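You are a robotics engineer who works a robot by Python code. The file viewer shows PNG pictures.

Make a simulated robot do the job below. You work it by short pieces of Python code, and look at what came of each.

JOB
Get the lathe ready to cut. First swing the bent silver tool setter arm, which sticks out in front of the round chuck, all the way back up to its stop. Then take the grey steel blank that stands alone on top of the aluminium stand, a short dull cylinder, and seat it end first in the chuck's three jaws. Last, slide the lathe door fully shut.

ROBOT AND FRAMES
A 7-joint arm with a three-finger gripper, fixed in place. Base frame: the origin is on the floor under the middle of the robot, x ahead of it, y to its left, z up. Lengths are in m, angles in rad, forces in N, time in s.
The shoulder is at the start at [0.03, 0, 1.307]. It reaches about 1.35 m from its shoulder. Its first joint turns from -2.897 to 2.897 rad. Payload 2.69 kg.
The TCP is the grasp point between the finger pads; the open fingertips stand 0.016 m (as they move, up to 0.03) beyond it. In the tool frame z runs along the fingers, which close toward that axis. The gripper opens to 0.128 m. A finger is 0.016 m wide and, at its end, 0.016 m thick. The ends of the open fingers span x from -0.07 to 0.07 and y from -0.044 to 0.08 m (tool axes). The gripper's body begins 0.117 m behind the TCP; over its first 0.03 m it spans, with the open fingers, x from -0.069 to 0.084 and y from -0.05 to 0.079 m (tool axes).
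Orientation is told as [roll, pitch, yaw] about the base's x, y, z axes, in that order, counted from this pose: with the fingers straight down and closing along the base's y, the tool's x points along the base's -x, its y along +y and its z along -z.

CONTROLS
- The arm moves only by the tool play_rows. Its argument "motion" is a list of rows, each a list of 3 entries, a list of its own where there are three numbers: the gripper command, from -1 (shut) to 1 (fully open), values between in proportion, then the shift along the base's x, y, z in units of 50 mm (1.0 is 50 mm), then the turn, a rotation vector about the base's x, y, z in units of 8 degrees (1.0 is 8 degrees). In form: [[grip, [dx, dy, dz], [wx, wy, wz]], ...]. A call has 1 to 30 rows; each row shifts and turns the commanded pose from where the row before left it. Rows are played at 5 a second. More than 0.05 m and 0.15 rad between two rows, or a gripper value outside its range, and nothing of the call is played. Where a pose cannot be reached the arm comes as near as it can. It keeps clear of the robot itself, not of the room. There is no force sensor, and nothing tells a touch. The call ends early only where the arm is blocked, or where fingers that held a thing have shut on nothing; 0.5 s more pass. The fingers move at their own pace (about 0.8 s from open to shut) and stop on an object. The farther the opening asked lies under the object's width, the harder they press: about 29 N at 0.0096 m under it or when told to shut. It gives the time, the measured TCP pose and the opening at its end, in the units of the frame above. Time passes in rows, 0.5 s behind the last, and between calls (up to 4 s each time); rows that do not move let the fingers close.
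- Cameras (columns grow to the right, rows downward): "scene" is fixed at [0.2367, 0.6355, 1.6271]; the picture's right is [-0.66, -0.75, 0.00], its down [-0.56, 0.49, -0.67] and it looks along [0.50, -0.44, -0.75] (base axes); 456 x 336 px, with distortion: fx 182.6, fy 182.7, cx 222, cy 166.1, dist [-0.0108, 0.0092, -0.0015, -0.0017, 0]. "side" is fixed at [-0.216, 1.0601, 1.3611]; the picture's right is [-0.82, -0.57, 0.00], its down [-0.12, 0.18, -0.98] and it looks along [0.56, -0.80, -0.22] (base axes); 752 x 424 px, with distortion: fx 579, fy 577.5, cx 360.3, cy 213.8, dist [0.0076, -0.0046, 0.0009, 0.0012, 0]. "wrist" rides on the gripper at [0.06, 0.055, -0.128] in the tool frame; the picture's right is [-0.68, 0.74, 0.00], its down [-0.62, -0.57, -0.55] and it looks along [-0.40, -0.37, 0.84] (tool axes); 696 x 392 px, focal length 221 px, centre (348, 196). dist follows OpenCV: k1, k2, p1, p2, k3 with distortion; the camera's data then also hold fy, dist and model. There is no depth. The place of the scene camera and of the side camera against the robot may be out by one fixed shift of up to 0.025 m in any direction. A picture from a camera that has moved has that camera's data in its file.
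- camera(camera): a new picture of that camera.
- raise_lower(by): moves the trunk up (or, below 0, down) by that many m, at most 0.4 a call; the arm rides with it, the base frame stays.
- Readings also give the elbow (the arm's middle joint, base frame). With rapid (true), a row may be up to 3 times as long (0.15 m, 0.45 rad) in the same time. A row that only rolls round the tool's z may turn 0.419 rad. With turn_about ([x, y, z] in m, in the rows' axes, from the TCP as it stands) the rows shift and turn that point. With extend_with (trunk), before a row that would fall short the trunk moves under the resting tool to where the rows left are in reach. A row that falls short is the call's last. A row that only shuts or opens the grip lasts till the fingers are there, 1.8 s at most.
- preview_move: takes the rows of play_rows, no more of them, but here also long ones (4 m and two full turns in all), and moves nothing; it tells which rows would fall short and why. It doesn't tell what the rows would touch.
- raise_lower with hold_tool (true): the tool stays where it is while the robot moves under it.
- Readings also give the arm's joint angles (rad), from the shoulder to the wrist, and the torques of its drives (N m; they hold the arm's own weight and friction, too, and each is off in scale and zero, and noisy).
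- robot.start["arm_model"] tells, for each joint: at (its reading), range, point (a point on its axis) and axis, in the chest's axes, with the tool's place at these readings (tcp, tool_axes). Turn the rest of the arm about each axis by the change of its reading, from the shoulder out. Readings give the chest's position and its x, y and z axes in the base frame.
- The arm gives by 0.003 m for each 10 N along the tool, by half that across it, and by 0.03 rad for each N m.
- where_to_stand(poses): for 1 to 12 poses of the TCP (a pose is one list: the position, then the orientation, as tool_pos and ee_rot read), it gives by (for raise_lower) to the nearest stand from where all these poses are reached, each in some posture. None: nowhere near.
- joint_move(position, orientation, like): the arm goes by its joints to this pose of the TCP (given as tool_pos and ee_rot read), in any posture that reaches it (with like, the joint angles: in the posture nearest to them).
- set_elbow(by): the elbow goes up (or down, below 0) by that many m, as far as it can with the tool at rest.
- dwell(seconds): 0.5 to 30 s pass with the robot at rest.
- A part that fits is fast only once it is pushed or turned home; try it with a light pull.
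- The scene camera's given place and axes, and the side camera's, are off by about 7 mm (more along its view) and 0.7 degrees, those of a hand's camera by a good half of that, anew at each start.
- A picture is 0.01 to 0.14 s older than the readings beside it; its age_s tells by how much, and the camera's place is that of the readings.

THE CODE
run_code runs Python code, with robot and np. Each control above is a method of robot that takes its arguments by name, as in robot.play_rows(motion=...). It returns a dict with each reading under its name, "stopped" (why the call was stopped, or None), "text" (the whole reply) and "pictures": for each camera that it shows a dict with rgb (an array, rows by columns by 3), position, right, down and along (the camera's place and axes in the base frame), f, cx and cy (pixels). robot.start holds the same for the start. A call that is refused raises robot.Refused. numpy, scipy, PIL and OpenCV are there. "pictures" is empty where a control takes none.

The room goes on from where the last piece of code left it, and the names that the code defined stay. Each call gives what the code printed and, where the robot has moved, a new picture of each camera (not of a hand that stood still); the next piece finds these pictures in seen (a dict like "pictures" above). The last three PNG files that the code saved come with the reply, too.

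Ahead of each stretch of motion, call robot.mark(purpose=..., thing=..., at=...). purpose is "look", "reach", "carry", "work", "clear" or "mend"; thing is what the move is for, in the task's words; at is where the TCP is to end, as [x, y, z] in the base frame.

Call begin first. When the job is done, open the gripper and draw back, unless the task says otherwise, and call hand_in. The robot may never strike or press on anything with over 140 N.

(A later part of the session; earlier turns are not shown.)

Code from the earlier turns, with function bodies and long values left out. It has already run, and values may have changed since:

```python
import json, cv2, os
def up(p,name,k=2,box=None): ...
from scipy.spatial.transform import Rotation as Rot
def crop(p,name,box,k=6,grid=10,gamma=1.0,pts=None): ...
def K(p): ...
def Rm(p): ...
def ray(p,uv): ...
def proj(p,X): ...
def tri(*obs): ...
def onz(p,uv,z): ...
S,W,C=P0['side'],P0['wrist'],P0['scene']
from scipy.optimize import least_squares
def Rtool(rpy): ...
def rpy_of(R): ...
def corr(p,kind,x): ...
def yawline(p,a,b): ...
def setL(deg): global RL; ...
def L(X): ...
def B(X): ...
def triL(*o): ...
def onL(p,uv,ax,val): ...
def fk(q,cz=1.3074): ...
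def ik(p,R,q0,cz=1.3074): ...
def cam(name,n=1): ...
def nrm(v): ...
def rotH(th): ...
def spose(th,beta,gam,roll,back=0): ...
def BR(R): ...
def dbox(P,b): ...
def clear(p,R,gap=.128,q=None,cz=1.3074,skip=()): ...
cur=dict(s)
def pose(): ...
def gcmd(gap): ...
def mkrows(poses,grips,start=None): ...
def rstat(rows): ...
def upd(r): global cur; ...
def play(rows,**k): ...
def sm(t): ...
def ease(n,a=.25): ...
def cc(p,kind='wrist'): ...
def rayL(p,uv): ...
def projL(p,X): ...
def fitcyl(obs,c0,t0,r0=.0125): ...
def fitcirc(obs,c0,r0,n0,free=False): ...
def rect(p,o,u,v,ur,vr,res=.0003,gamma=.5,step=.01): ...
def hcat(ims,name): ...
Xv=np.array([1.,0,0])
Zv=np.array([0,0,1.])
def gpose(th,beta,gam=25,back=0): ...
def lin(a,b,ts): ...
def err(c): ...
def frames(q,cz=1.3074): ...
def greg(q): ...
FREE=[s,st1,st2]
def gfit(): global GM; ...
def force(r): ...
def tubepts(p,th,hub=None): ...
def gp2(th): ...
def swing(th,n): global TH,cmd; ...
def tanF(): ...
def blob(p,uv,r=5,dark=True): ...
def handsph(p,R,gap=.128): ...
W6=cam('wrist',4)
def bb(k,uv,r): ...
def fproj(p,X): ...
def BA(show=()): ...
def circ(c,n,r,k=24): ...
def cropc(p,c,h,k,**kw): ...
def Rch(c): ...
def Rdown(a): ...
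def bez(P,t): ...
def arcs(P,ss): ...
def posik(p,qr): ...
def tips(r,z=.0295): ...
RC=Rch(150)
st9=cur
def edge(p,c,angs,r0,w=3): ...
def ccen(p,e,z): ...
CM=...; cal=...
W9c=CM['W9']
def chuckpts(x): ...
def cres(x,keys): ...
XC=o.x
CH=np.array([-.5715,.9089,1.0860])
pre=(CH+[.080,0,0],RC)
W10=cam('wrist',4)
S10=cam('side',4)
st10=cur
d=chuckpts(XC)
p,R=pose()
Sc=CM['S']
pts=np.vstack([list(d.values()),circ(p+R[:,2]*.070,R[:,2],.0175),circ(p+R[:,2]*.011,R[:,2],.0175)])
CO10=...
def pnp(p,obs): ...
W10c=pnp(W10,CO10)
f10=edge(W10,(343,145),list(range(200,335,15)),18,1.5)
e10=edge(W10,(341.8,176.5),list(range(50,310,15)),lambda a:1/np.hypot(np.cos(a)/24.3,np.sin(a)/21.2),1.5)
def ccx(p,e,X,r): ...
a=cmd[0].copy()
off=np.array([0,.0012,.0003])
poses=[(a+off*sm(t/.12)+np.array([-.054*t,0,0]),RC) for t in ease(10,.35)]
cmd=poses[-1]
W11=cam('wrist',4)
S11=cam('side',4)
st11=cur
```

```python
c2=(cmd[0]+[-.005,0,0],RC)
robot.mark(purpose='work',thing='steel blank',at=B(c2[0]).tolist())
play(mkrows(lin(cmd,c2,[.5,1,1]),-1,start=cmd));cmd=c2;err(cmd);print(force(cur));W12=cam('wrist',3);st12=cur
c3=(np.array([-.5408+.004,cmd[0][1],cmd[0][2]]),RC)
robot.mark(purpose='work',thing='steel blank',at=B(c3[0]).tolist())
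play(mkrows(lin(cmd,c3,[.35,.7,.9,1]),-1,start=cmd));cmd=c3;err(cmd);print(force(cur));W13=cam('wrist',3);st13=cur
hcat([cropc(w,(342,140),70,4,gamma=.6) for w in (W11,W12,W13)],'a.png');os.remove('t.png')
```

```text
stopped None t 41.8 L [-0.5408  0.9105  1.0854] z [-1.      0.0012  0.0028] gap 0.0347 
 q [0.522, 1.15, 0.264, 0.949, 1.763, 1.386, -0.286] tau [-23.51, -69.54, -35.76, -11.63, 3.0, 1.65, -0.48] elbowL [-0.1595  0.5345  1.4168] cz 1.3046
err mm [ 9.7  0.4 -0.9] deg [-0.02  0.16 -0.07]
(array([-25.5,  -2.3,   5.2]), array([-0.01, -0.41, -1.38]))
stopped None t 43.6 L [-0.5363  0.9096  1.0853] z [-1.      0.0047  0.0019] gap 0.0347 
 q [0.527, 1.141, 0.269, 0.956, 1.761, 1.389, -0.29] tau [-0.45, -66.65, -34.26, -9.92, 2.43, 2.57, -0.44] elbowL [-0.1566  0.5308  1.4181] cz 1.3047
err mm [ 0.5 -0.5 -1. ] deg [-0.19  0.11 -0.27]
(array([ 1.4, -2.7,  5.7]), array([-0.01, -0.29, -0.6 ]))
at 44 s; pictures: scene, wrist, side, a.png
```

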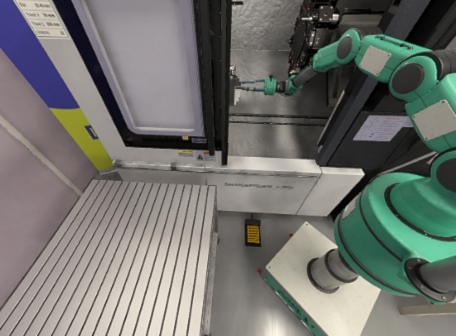

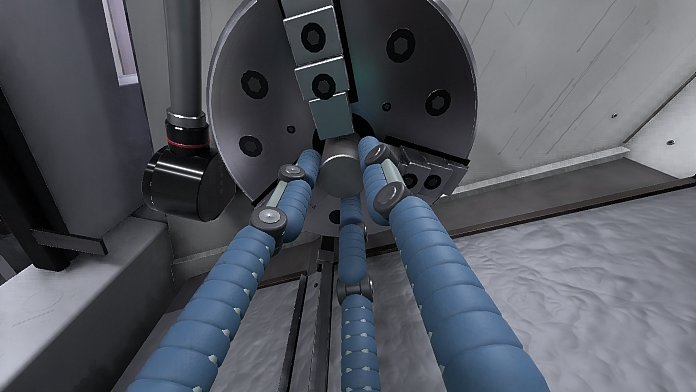

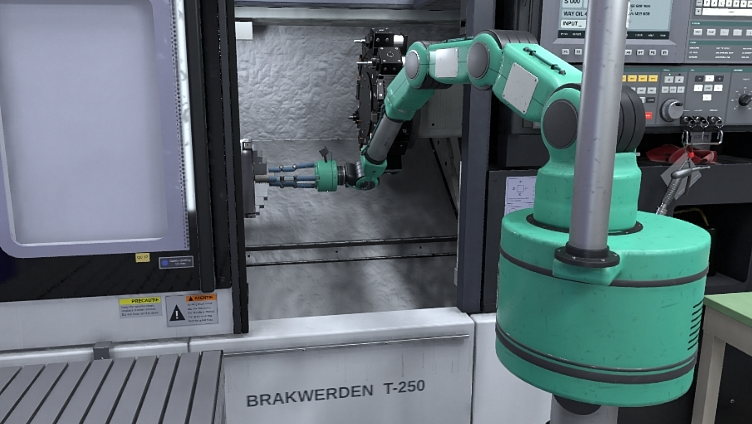

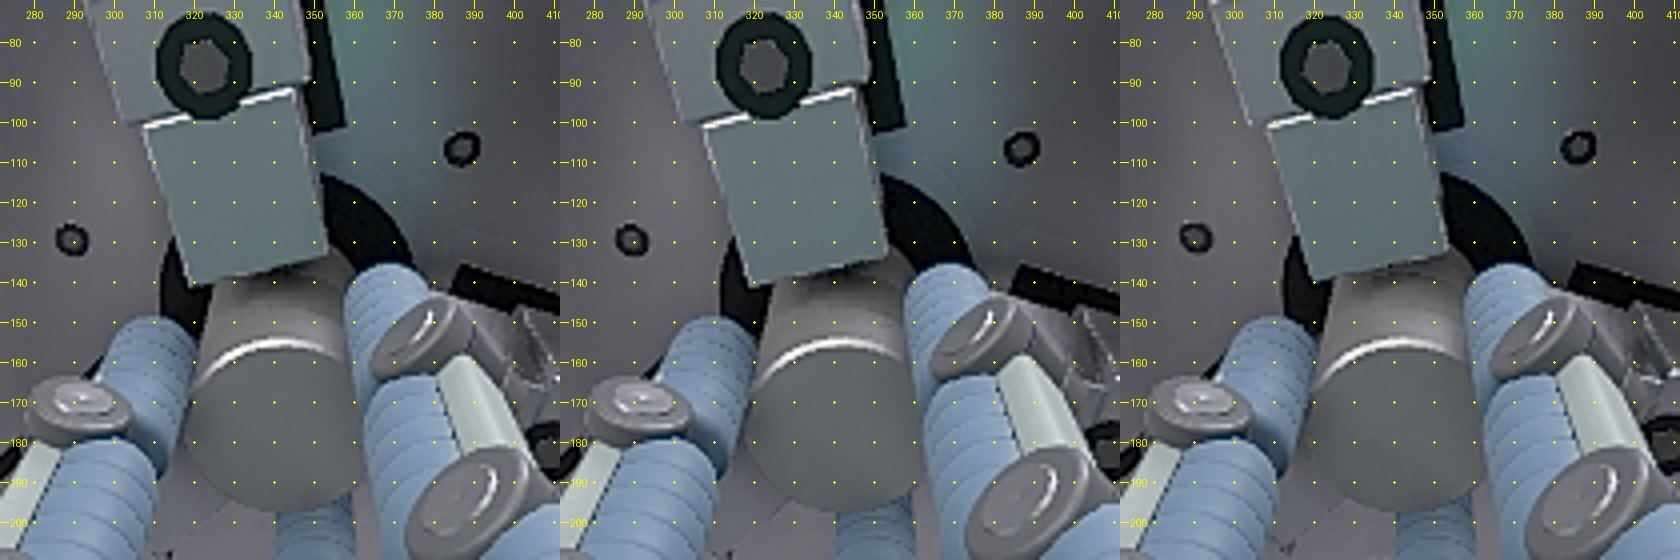

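```python
def ringc(p,uv,r):
    # centre of the bright middle of a dark ring
    g=cv2.resize(p['rgb'].astype(np.float32).mean(2),None,fx=4,fy=4,interpolation=cv2.INTER_CUBIC)
    x,y=int(uv[0]*4+1.5),int(uv[1]*4+1.5);R=int(r*4);a=g[y-R:y+R+1,x-R:x+R+1]
    th=(np.median(np.r_[a[0],a[-1],a[:,0],a[:,-1]])+np.percentile(a,10))/2
    cs,_=cv2.findContours((a<th).astype(np.uint8),cv2.RETR_EXTERNAL,cv2.CHAIN_APPROX_NONE);c=max(cs,key=cv2.contourArea);e=cv2.fitEllipse(c)[0]
    return ((e[0]+x-R-1.5)/4,(e[1]+y-R-1.5)/4)
def autopnp(w,names=('k120','b180-','b180+','s180','s60','b60+','b60-')):
    d=chuckpts(XC);obs={n:ringc(w,projL(cc(w),d[n])[0]-[2,1],8 if n[0]=='s' else 19) for n in names};return pnp(w,obs)
W12c=autopnp(W12)
p12=L(np.array(st12['tool_pos']))
e12=edge(W12,(341.8,176.5),list(range(50,170,10)),lambda a:1/np.hypot(np.cos(a)/24.3,np.sin(a)/21.2),1.5)
print('near end',ccx(W12c,e10,p12[0]-.011,.017))
for w,c,n in ((W10c,[(324.5,122.3),(353.3,116.4)],120),(W12c,[(319,141.2),(353.5,133)],120),(W9c,[(426.5,151.5),(453.5,146.3)],120),(W9c,[(463,162.5),(451,182.3)],0),(CM['W4'],[(296.5,20.5),(282,43)],0)):
    u=np.array([0,np.cos(np.radians(n)),np.sin(np.radians(n))])
    print([[round((onL(w,uv,0,X)-XC[:3])@u*1e3,1) for uv in c] for X in(-.572,-.571,-.570)])
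hcat([rect(cc(S_,'side'),[0,.9093,0],Xv,Zv,(-.63,-.48),(1.04,1.13),.0002,gamma=.8) for S_ in (S10,S11)],'a.png')
```

```text
[ 0.0011  0.0001  0.0014 -0.0029  0.0025  0.0016] 1.0203710817455658
near end (array([-0.3, -1. ]), np.float64(0.78))
[[np.float64(22.3), np.float64(21.6)], [np.float64(22.6), np.float64(21.8)], [np.float64(22.8), np.float64(22.1)]]
[[np.float64(21.7), np.float64(22.1)], [np.float64(22.1), np.float64(22.4)], [np.float64(22.4), np.float64(22.7)]]
[[np.float64(22.3), np.float64(21.7)], [np.float64(22.8), np.float64(22.2)], [np.float64(23.3), np.float64(22.7)]]
[[np.float64(19.5), np.float64(20.4)], [np.float64(18.8), np.float64(19.7)], [np.float64(18.1), np.float64(19.0)]]
[[np.float64(18.0), np.float64(18.9)], [np.float64(15.7), np.float64(16.6)], [np.float64(13.4), np.float64(14.3)]]
at 44 s; pictures: a.png
```

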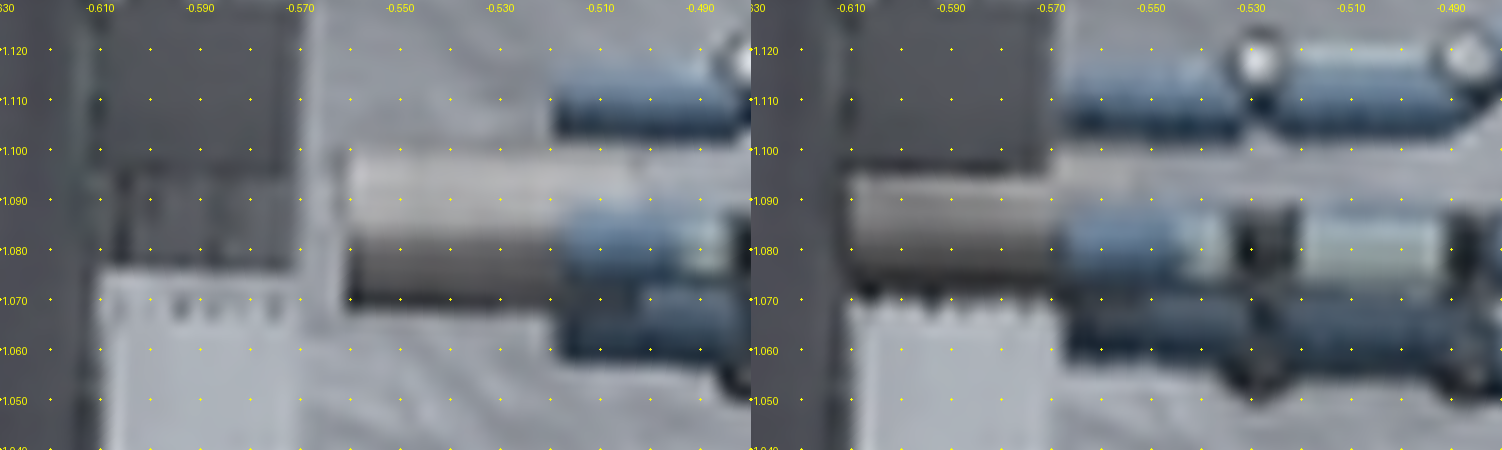

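```python
yz=cmd[0][1:]+[.0003,.0008]
def cp(x): return (np.r_[x,yz],RC)
out=cp(-.497);home=cp(-.5408-.001);press=cp(-.5408-.019)
poses=lin(cmd,out,ease(5,.4))+lin(out,home,ease(7,.35))+lin(home,press,[.2,.45,.7,.9,1,1,1,1,1,1])
robot.mark(purpose='work',thing='steel blank',at=B(home[0]).tolist())
play(mkrows(poses,-1,start=cmd));cmd=press;err(cmd);print(force(cur));W14=cam('wrist',3);st14=cur;S14=cam('side',3)
hcat([cropc(w,(342,140),70,5,gamma=.6) for w in (W12,W14)],'a.png');os.remove('t.png')
hcat([rect(cc(S_,'side'),[0,.9093,0],Xv,Zv,(-.63,-.48),(1.04,1.13),.0002,gamma=.8) for S_ in (S11,S14)],'b.png')
```

```text
stopped None t 48.1 L [-0.5471  0.9098  1.0861] z [-1.      0.0002 -0.0007] gap 0.0347 
 q [0.513, 1.148, 0.265, 0.941, 1.765, 1.377, -0.276] tau [-25.54, -68.94, -36.69, -12.14, 3.0, 1.47, -0.44] elbowL [-0.1621  0.5314  1.4165] cz 1.3047
err mm [12.7 -0.6 -1. ] deg [-0.14 -0.04 -0.01]
(array([-28.2,  -1.2,   4.7]), array([-0.04, -0.41, -1.2 ]))
at 48 s; pictures: scene, wrist, side, a.png, b.png
```

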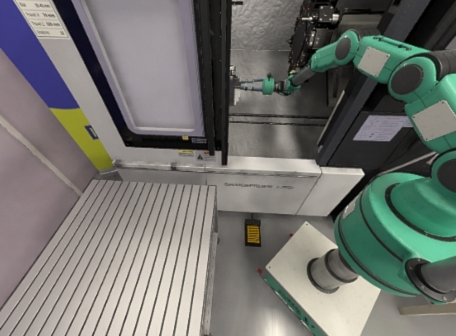

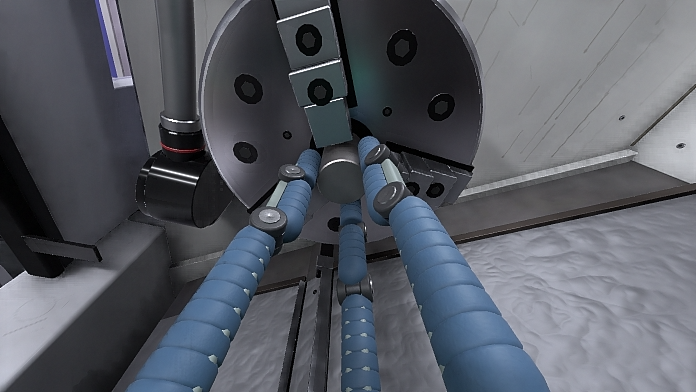

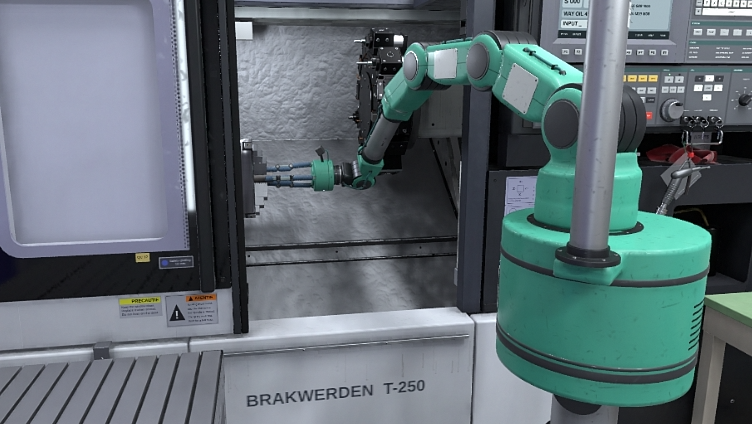

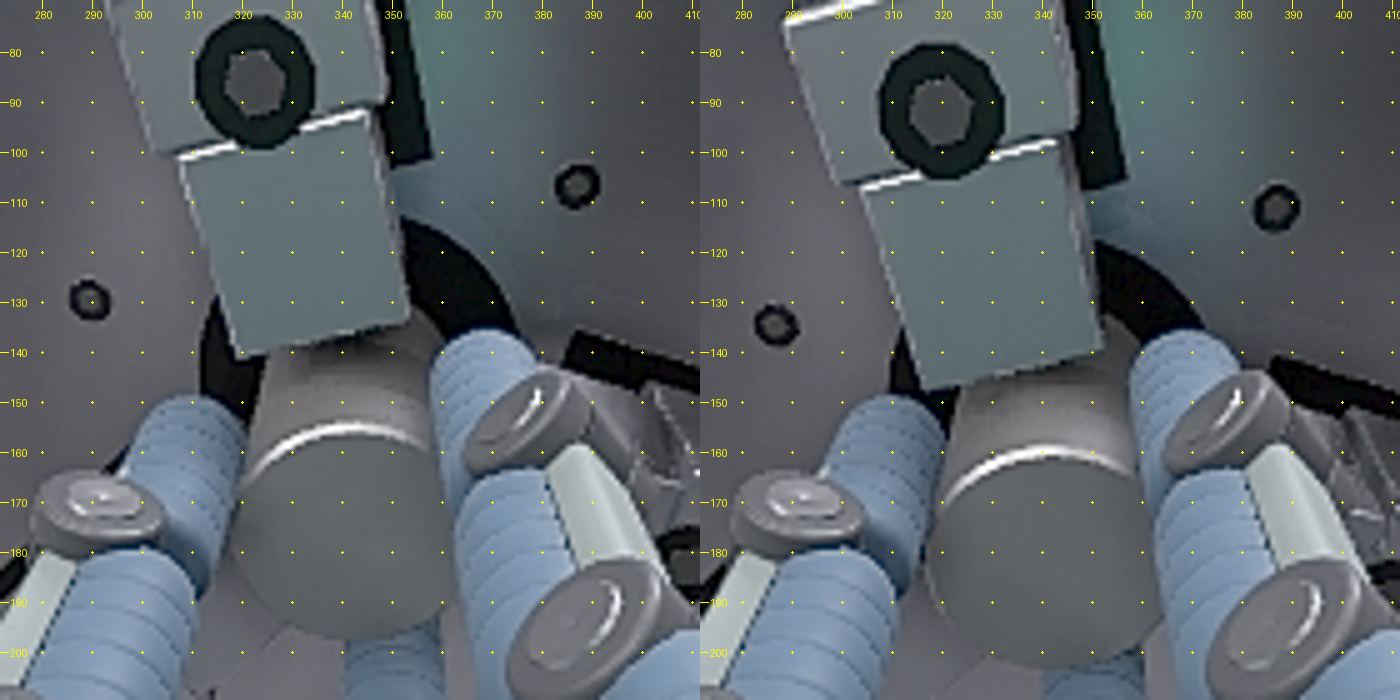

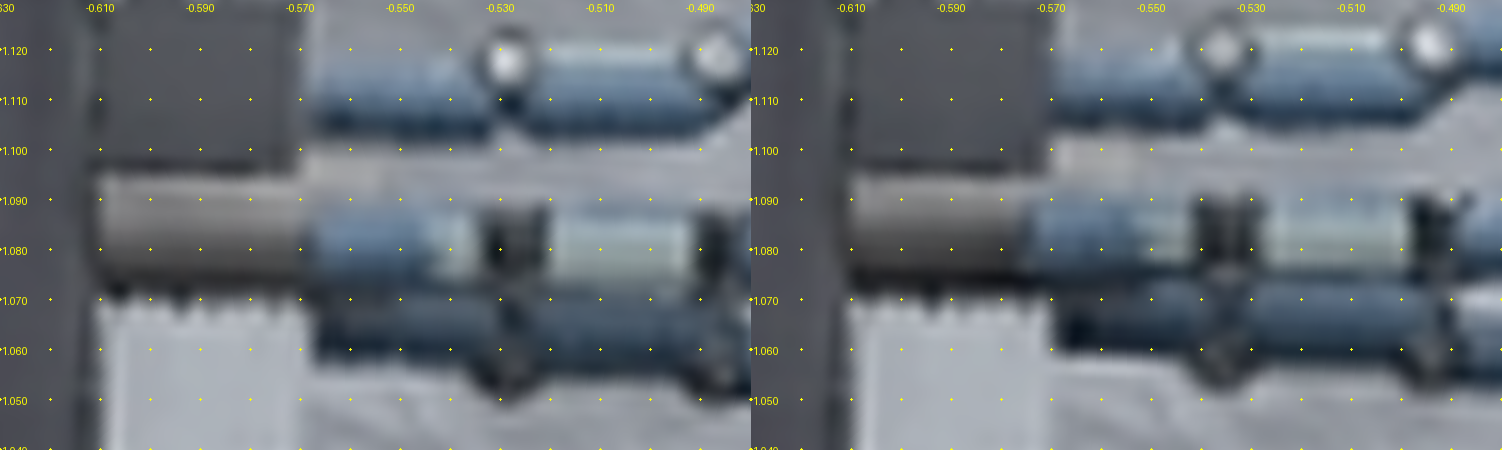

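```python
c3=cp(-.5471+.002)
robot.mark(purpose='work',thing='steel blank',at=B(c3[0]).tolist())
play(mkrows(lin(cmd,c3,[.35,.7,.9,1]),-1,start=cmd));cmd=c3;err(cmd);print(force(cur));W15=cam('wrist',3);st15=cur
for w in (W12,W13,W14,W15):
    c=autopnp(w);print(L(c['position']))
```

```text
stopped None t 49.4 L [-0.5455  0.9105  1.0889] z [-1.      0.0017 -0.005 ] gap 0.0347 
 q [0.518, 1.141, 0.269, 0.946, 1.761, 1.379, -0.279] tau [-0.87, -66.34, -32.94, -9.96, 2.36, 2.63, -0.44] elbowL [-0.1623  0.5345  1.4173] cz 1.3052
err mm [-0.4  0.1  1.8] deg [-0.2  -0.29 -0.1 ]
(array([ 1.2, -3.1,  5. ]), array([-0.  , -0.12, -0.58]))
[ 0.0011  0.0001  0.0014 -0.0029  0.0025  0.0016] 1.0203710817455658
[-0.4161  0.8903  1.1575]
[ 0.0009  0.0003  0.     -0.0037  0.0007  0.0024] 1.0609219423992045
[-0.4124  0.8899  1.1587]
[ 0.0014  0.0003  0.0005 -0.0035  0.001   0.002 ] 1.054002172558152
[-0.4238  0.891   1.1607]
[-0.      0.0004  0.0005 -0.0029  0.0016  0.0016] 1.0047205017932015
[-0.4204  0.891   1.1611]
at 49 s; pictures: scene, wrist, side
```

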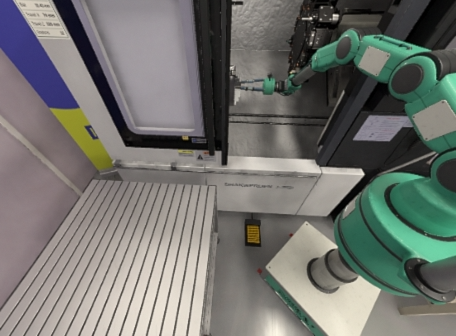

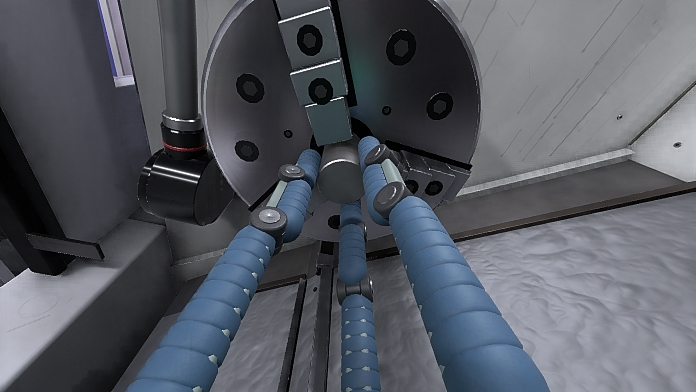

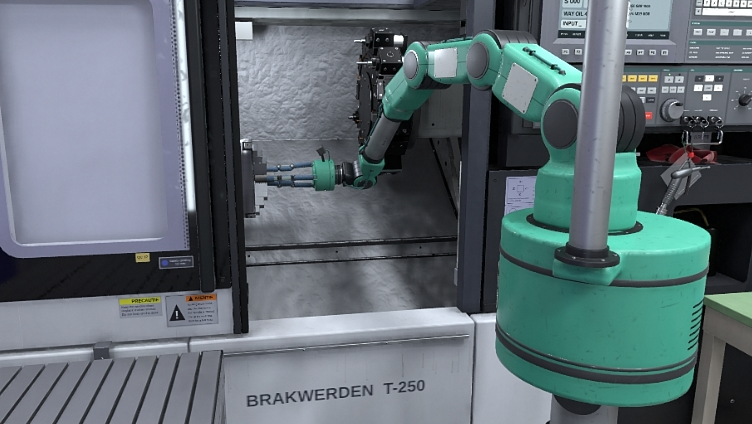

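```python
yz=yz+[0,-.0008]
c4=cp(-.5471-.005)
robot.mark(purpose='work',thing='steel blank',at=B(c4[0]).tolist())
play(mkrows(lin(cmd,c4,[.4,.8,1]),-1,start=cmd));cmd=c4;err(cmd);print(force(cur));W16=cam('wrist',3)
c5=cp(-.5471-.002)
robot.mark(purpose='clear',thing='steel blank',at=B(c5[0]).tolist())
play(mkrows(lin(cmd,c5,np.arange(1,8)/7),[gcmd(g_) for g_ in (.03,.034,.038,.042,.047,.054,.064)],start=cmd));cmd=c5;err(cmd);print(force(cur))
W17=cam('wrist',3);S17=cam('side',3);st17=cur
hcat([cropc(w,(342,150),70,5,gamma=.6) for w in (W16,W17)],'a.png');os.remove('t.png')
hcat([rect(cc(S_,'side'),[0,.9093,0],Xv,Zv,(-.63,-.48),(1.04,1.13),.0002,gamma=.8) for S_ in (S14,S17)],'b.png')
```

```text
stopped None t 50.1 L [-0.5478  0.9103  1.0862] z [-1.      0.0017  0.0002] gap 0.0347 
 q [0.515, 1.148, 0.269, 0.941, 1.765, 1.379, -0.276] tau [-7.69, -67.06, -33.93, -10.93, 2.79, 2.08, -0.49] elbowL [-0.1607  0.5329  1.4177] cz 1.3052
err mm [ 4.3 -0.1 -0.1] deg [-0.37  0.01 -0.1 ]
(array([-7.6, -1.3,  4.5]), array([ 0.03, -0.08, -0.77]))
stopped None t 52.8 L [-0.5483  0.9096  1.0862] z [-1.     -0.0028  0.001 ] gap 0.0639 
 q [0.513, 1.152, 0.267, 0.935, 1.765, 1.382, -0.272] tau [-0.56, -62.12, -31.16, -8.61, 1.53, 1.69, -0.48] elbowL [-0.1645  0.5329  1.4144] cz 1.3052
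err mm [ 0.8 -0.8 -0.1] deg [-0.37  0.06  0.16]
(array([ 1. , -1.7,  1. ]), array([ 0.05, -0.22, -0.3 ]))
at 53 s; pictures: scene, wrist, side, a.png, b.png
```

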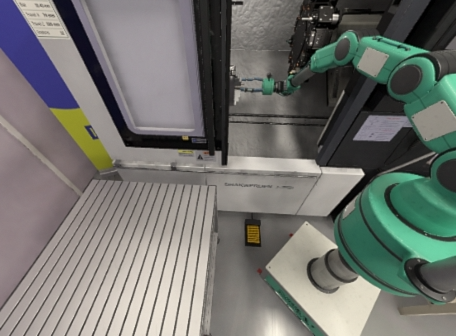

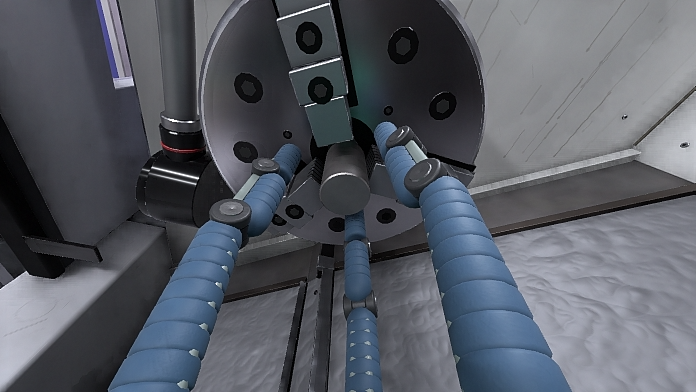

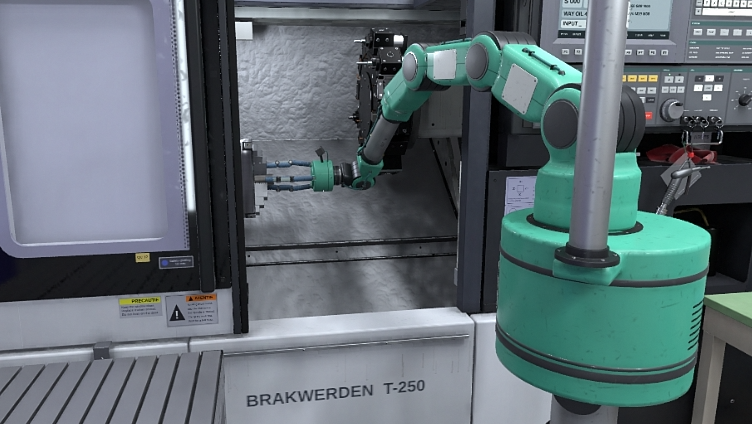

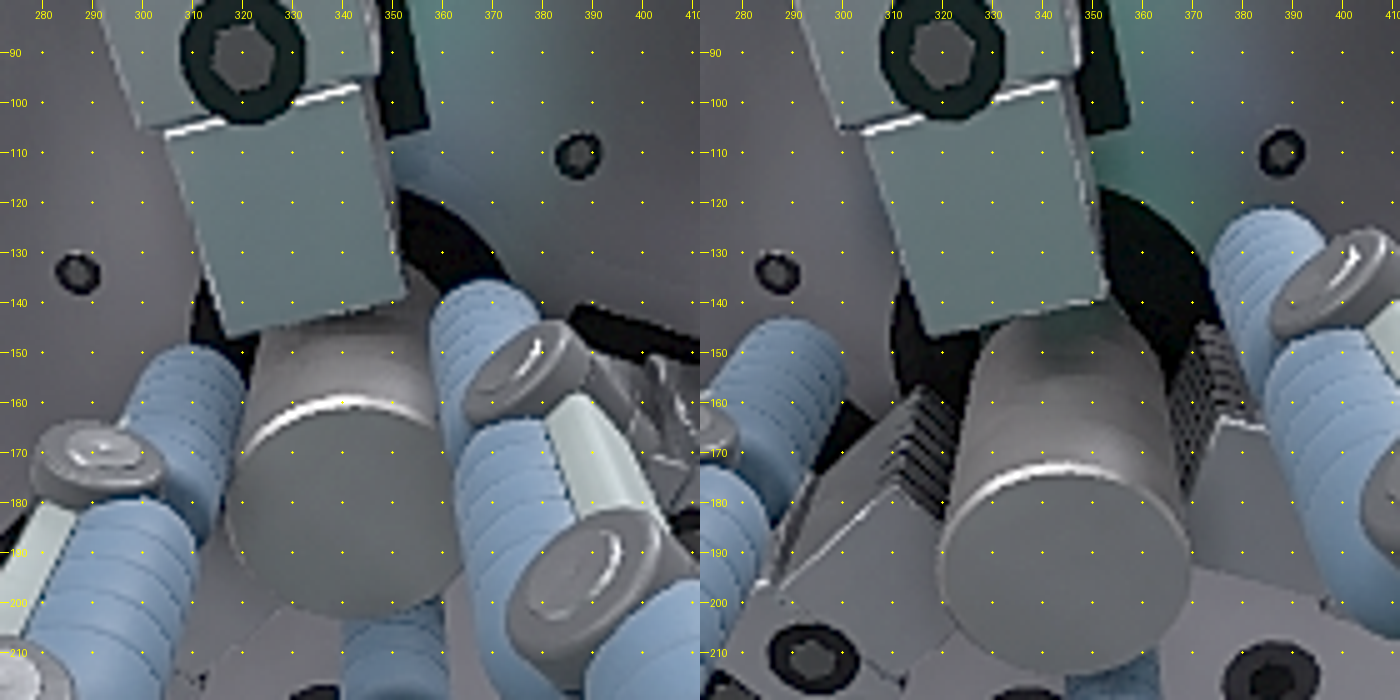

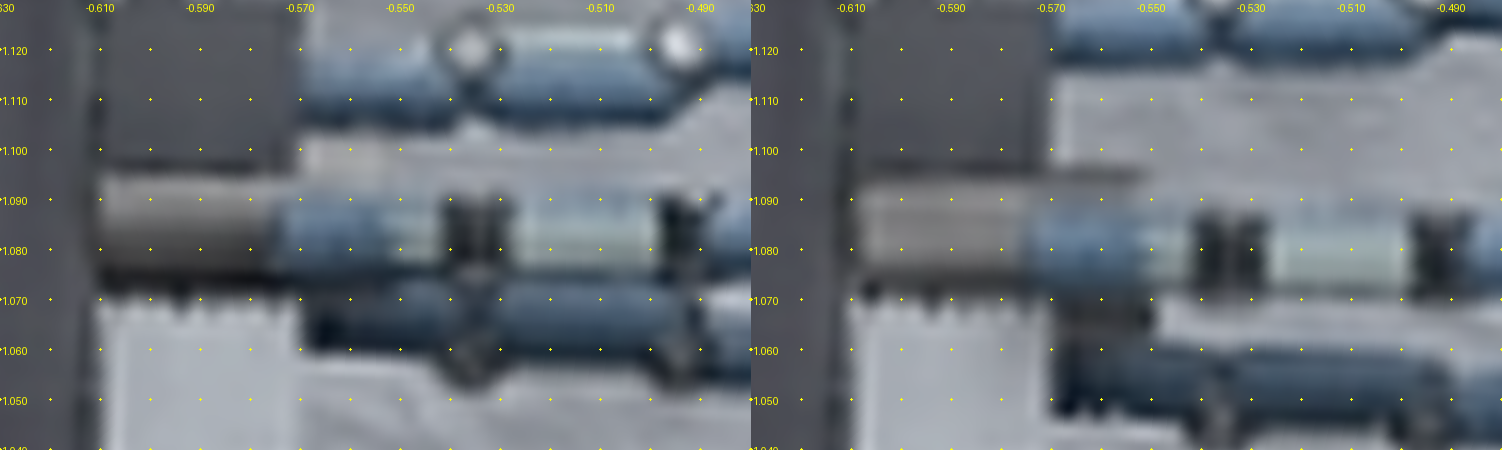

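```python
def endface(w,c0,a,b):
    c=autopnp(w,('k120','b180-','s180','s60','b60+','b60-'))
    e=edge(w,c0,list(range(-20,200,10)),lambda t:1/np.hypot(np.cos(t)/a,np.sin(t)/b),1.5)
    rs=[rayL(c,uv) for uv in e]
    o=least_squares(lambda x:[(np.linalg.norm((o+d*(x[0]-o[0])/d[0])[1:]-x[1:])-.017)*1e3 for o,d in rs],[-.552,.91,1.08],loss='soft_l1',f_scale=.2)
    return ((o.x-XC[:3])*1e3).round(1)
print(endface(W17,(344.5,193.7),25.3,21))
yz0=yz.copy();yz=yz+[.0033,-.006]
bk=cp(-.511);G2=gcmd(.064)
poses=[(np.r_[cmd[0][0]+(bk[0][0]-cmd[0][0])*t,yz0+(yz-yz0)*sm((t-.3)/.7)],RC) for t in ease(5,.4)]
robot.mark(purpose='reach',thing='steel blank',at=B(bk[0]).tolist())
play(mkrows(poses,G2,start=cmd)+[[-1,[0,0,0],[0,0,0]]]);cmd=bk;err(cmd)
W18=cam('wrist',3);S18=cam('side',3);FREE.append(cur)
hcat([rect(cc(S_,'side'),[0,.9093,0],Xv,Zv,(-.63,-.48),(1.04,1.13),.0002,gamma=.8) for S_ in (S14,S18)],'b.png')
```

```text
[ 0.0003 -0.0001  0.0003 -0.0049 -0.0004  0.0016] 1.1219639590451418
[64.   3.4 -4.9]
stopped None t 54.9 L [-0.5109  0.9124  1.0808] z [-1.      0.0002  0.0028] gap 0.0021 
 q [0.555, 1.143, 0.279, 0.949, 1.738, 1.412, -0.284] tau [-0.09, -62.11, -30.95, -8.71, 1.33, 1.5, -0.42] elbowL [-0.1451  0.5364  1.413 ] cz 1.3052
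err mm [ 0.1 -1.3  0.5] deg [-0.37  0.16 -0.01]
at 55 s; pictures: scene, wrist, side, b.png
```

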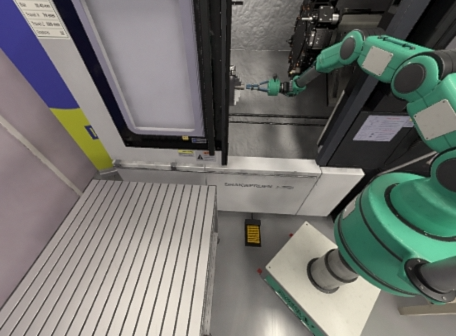

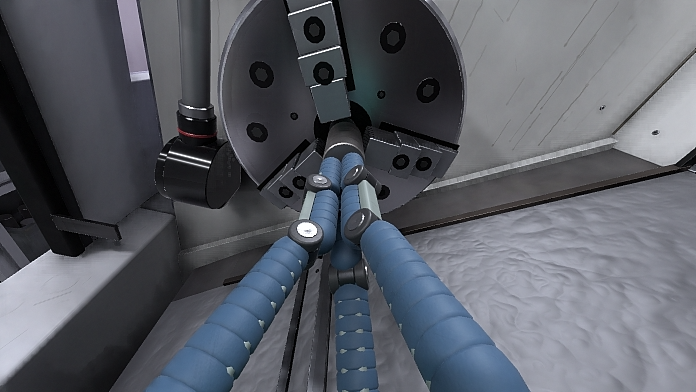

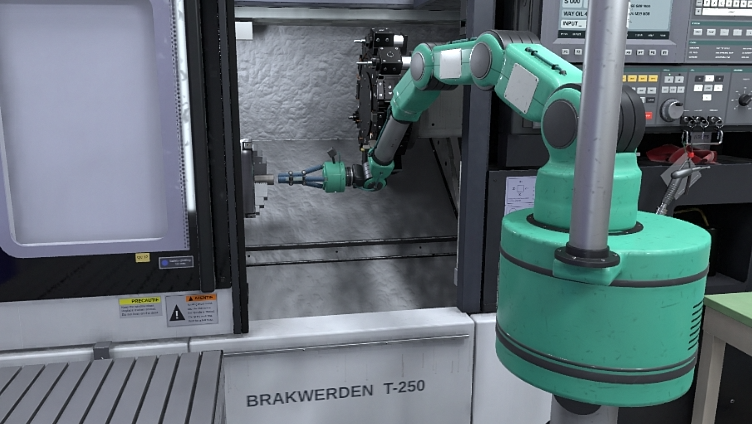

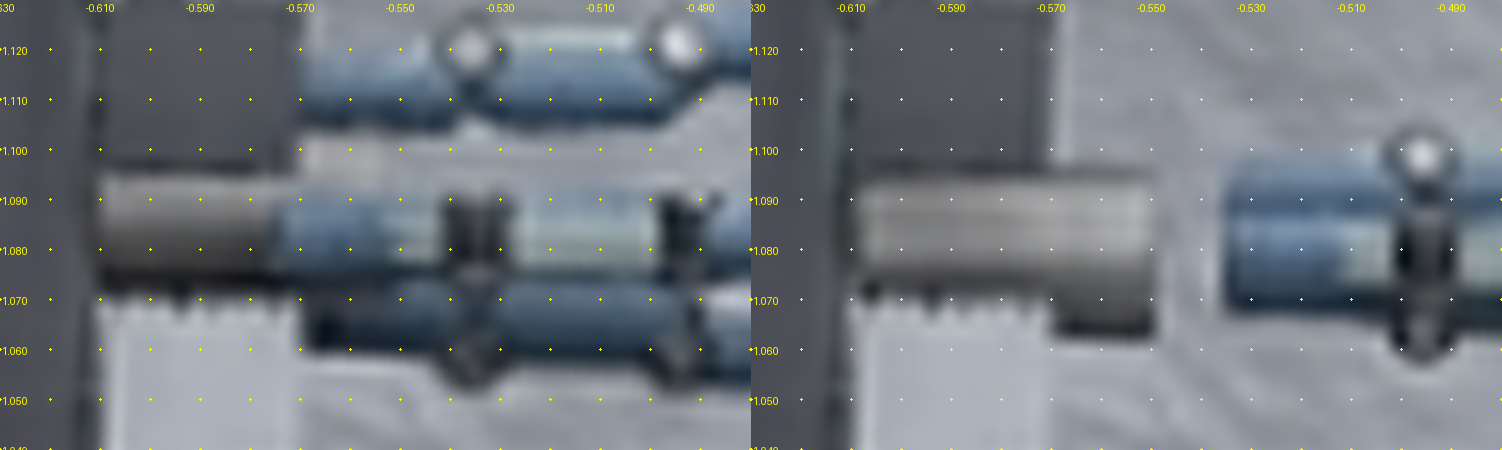

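```python
yz=yz+[.0003,-.001]
home=cp(-.5275);press=cp(-.5275-.022)
poses=lin(cmd,home,[.2,.5,.75,.9,1])+lin(home,press,[.2,.5,.8,1,1,1])
robot.mark(purpose='work',thing='steel blank',at=B(home[0]).tolist())
play(mkrows(poses,-1,start=cmd));cmd=press;err(cmd);print(force(cur))
W19=cam('wrist',3);S19=cam('side',3)
hcat([rect(cc(S_,'side'),[0,.9093,0],Xv,Zv,(-.63,-.48),(1.04,1.13),.0002,gamma=.8) for S_ in (S18,S19)],'b.png')
```

```text
stopped None t 57.2 L [-0.5266  0.9146  1.0806] z [-1.      0.0002  0.0028] gap 0.0021 
 q [0.536, 1.159, 0.272, 0.929, 1.747, 1.396, -0.272] tau [-50.92, -65.24, -34.65, -11.97, 2.65, -0.84, -0.45] elbowL [-0.1506  0.537   1.4104] cz 1.3039
err mm [22.9  0.6  1.3] deg [-0.37  0.16 -0.01]
(array([-58.7,   2.1,  -2.1]), array([-0.04, -0.45, -1.53]))
at 57 s; pictures: scene, wrist, side, b.png
```

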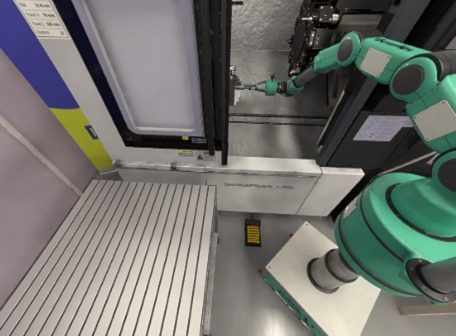

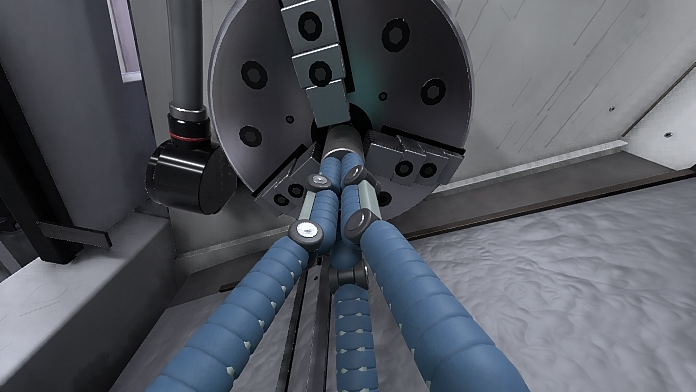

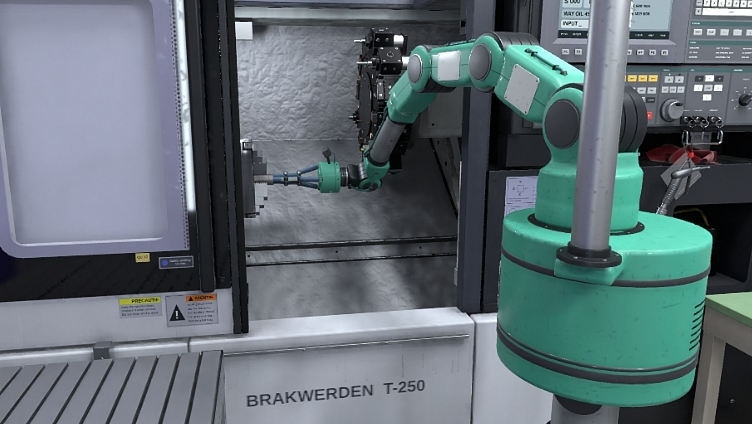

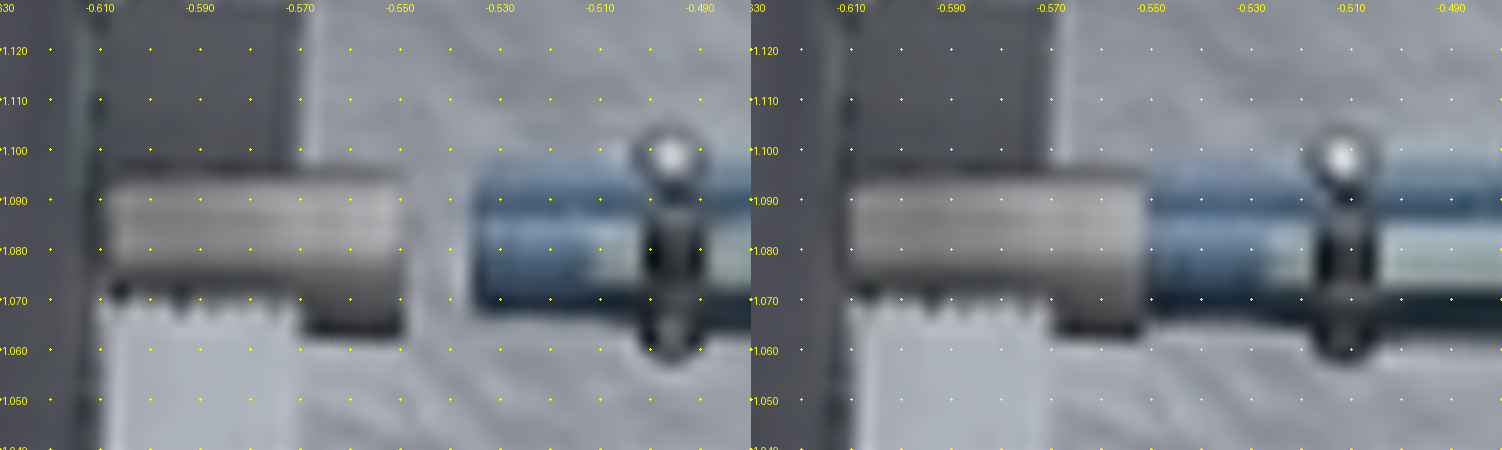

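```python
Sc,Cc,Wc=CM['S'],CM['C'],CM['W']
print('handle bottom',triL((Sc,(207,291.5)),(Wc,(428.5,155)),(Cc,(211.3,155))))
print('door edge',triL((Sc,(248,332.3)),(Wc,(386.5,153.2)),(Cc,(226.5,164.5))))
print('jamb',triL((Sc,(456.5,306.5)),(Cc,(314.5,159))),triL((Sc,(462,312)),(Cc,(317,164.5))),triL((Sc,(479.5,312)),(Cc,(325.5,165))))
def Rdoor(pitch,single,yaw=0):
    a=np.radians(pitch);z=np.array([0,np.cos(a),-np.sin(a)]);x=Xv
    return Rot.from_euler('z',yaw,degrees=True).as_matrix()@np.c_[x,np.cross(z,x),z]@Rot.from_euler('z',-single,degrees=True).as_matrix()
for zh in (1.15,1.3):
  for sg in (90,210):
    for br in (1,-1):
        best=None
        for j7 in (-2,0,2):
            q,e=ik(B([-.727,.452,zh]),BR(Rdoor(20,sg)),np.array([-.55,.4,.5,1.5,-1.6*br,1.2*br,j7]))
            if best is None or e<best[1]-1e-2: best=(q,e)
        q=best[0];out=[]
        for X in np.linspace(-.727,-.125,9):
            q,e=ik(B([X,.452,zh]),BR(Rdoor(20,sg)),q);out.append((q.round(2),round(e,2)))
        print(zh,sg,br,out[0],out[-1])
crop(S,'a.png',(170,0,260,120),6,gamma=.5);crop(W6,'b.png',(440,160,640,320),5,gamma=.45)
```

```text
handle bottom (array([-0.7282,  0.4533,  0.8834]), [[0.2, -0.3], [0.1, 0.4], [-0.1, 0.3]])
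door edge (array([-0.6389,  0.5102,  0.7452]), [[-0.3, -0.3], [0.1, 0.3], [0.1, 0.3]])
jamb (array([-0.0395,  0.6106,  0.7325]), [[-0.1, 0.0], [0.0, -0.0]]) (array([-0.0427,  0.5529,  0.7394]), [[0.3, -0.1], [-0.2, 0.0]]) (array([0.0122, 0.5543, 0.7358]), [[1.0, -0.5], [-0.5, 0.1]])
1.15 90 1 (array([-0.55,  0.43,  0.73,  1.34, -1.54,  1.15, -0.69]), np.float64(0.0)) (array([ 0.23, -0.42,  1.1 ,  2.35, -2.56,  1.13, -0.07]), np.float64(0.0))
1.15 90 -1 (array([-0.55,  0.33,  0.95,  1.17,  1.63, -1.16,  2.39]), np.float64(0.0)) (array([ 0.23, -0.65,  1.26,  2.28,  0.62, -1.01,  2.99]), np.float64(0.0))
1.15 210 1 (array([-0.55,  0.56,  0.46,  1.53, -1.56,  1.15, -2.72]), np.float64(0.0)) (array([ 0.23, -0.15,  0.87,  2.46, -2.59,  1.26, -2.07]), np.float64(0.0))
1.15 210 -1 (array([-0.55,  0.33,  0.93,  1.19,  1.63, -1.16,  0.3 ]), np.float64(0.0)) (array([ 0.23, -0.63,  1.25,  2.29,  0.62, -1.02,  0.9 ]), np.float64(0.0))
1.3 90 1 (array([-0.55,  0.28,  0.62,  1.41, -1.46,  1.17, -0.89]), np.float64(0.0)) (array([ 0.23, -0.77,  0.8 ,  2.48, -2.3 ,  0.73, -0.49]), np.float64(0.0))
1.3 90 -1 (array([-0.55,  0.19,  0.81,  1.27,  1.7 , -1.17,  2.2 ]), np.float64(0.0)) (array([ 0.23, -0.95,  0.96,  2.4 ,  0.94, -0.66,  2.53]), np.float64(0.0))
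1.3 210 1 (array([-0.55,  0.4 ,  0.39,  1.57, -1.47,  1.16, -2.94]), np.float64(0.0)) (array([ 0.23, -0.61,  0.64,  2.57, -2.37,  0.79, -2.49]), np.float64(0.0))
1.3 210 -1 (array([-0.55,  0.2 ,  0.8 ,  1.28,  1.7 , -1.17,  0.11]), np.float64(0.0)) (array([ 0.23, -0.93,  0.94,  2.41,  0.93, -0.67,  0.45]), np.float64(0.0))
at 57 s; pictures: a.png, b.png
```

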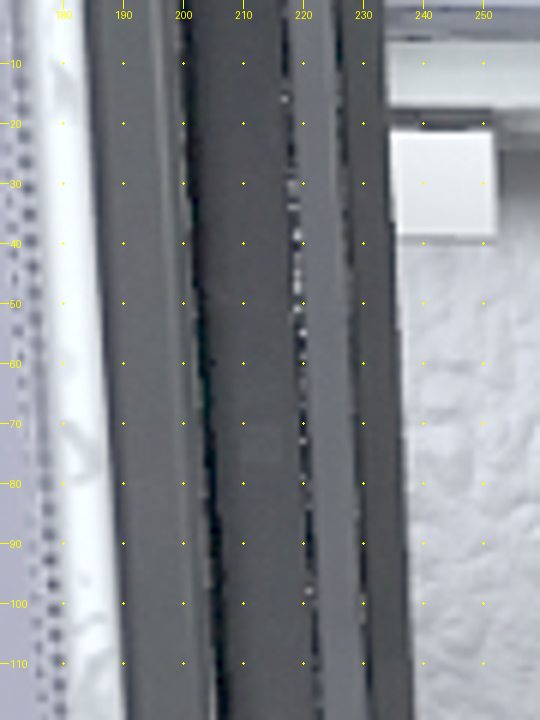

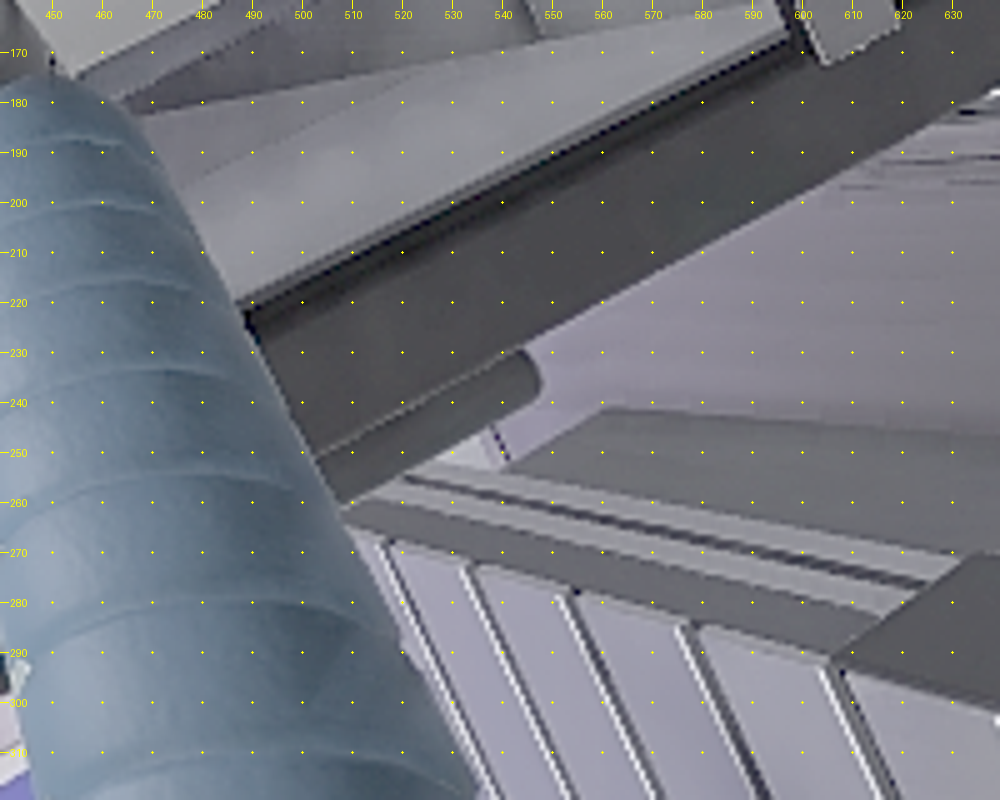

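```python
a=cmd[0];b=np.array([-.523,a[1],a[2]])
P_=[a+(b-a)*t for t in (.35,.7,1)]+arcs([b,b+[.028,0,0],[-.495,.88,1.085],[-.495,.80,1.09]],ease(7,.3))
poses=[(X,RC) for X in P_]
G3=gcmd(.076)
robot.mark(purpose='clear',thing='steel blank',at=B(P_[-1]).tolist())
play(mkrows(poses,[-1]*5+[G3]*5,start=cmd));cmd=poses[-1];err(cmd);FREE.append(cur)
W20=cam('wrist',3);S20=cam('side',3)
hcat([rect(cc(S_,'side'),[0,.9093,0],Xv,Zv,(-.63,-.48),(1.04,1.13),.0002,gamma=.8) for S_ in (S19,S20)],'b.png')
crop(W20,'a.png',(230,0,560,250),4,gamma=.6,grid=20)
```

```text
stopped None t 59.7 L [-0.496   0.8005  1.0906] z [-1.      0.0027  0.0019] gap 0.0758 
 q [0.541, 0.913, 0.401, 1.274, 1.782, 1.443, -0.503] tau [0.02, -56.57, -23.7, -7.19, 0.89, 1.88, -0.52] elbowL [-0.1362  0.503   1.4997] cz 1.3038
err mm [-1.   0.5  0.6] deg [-0.25  0.11 -0.16]
at 60 s; pictures: scene, wrist, side, b.png, a.png
```

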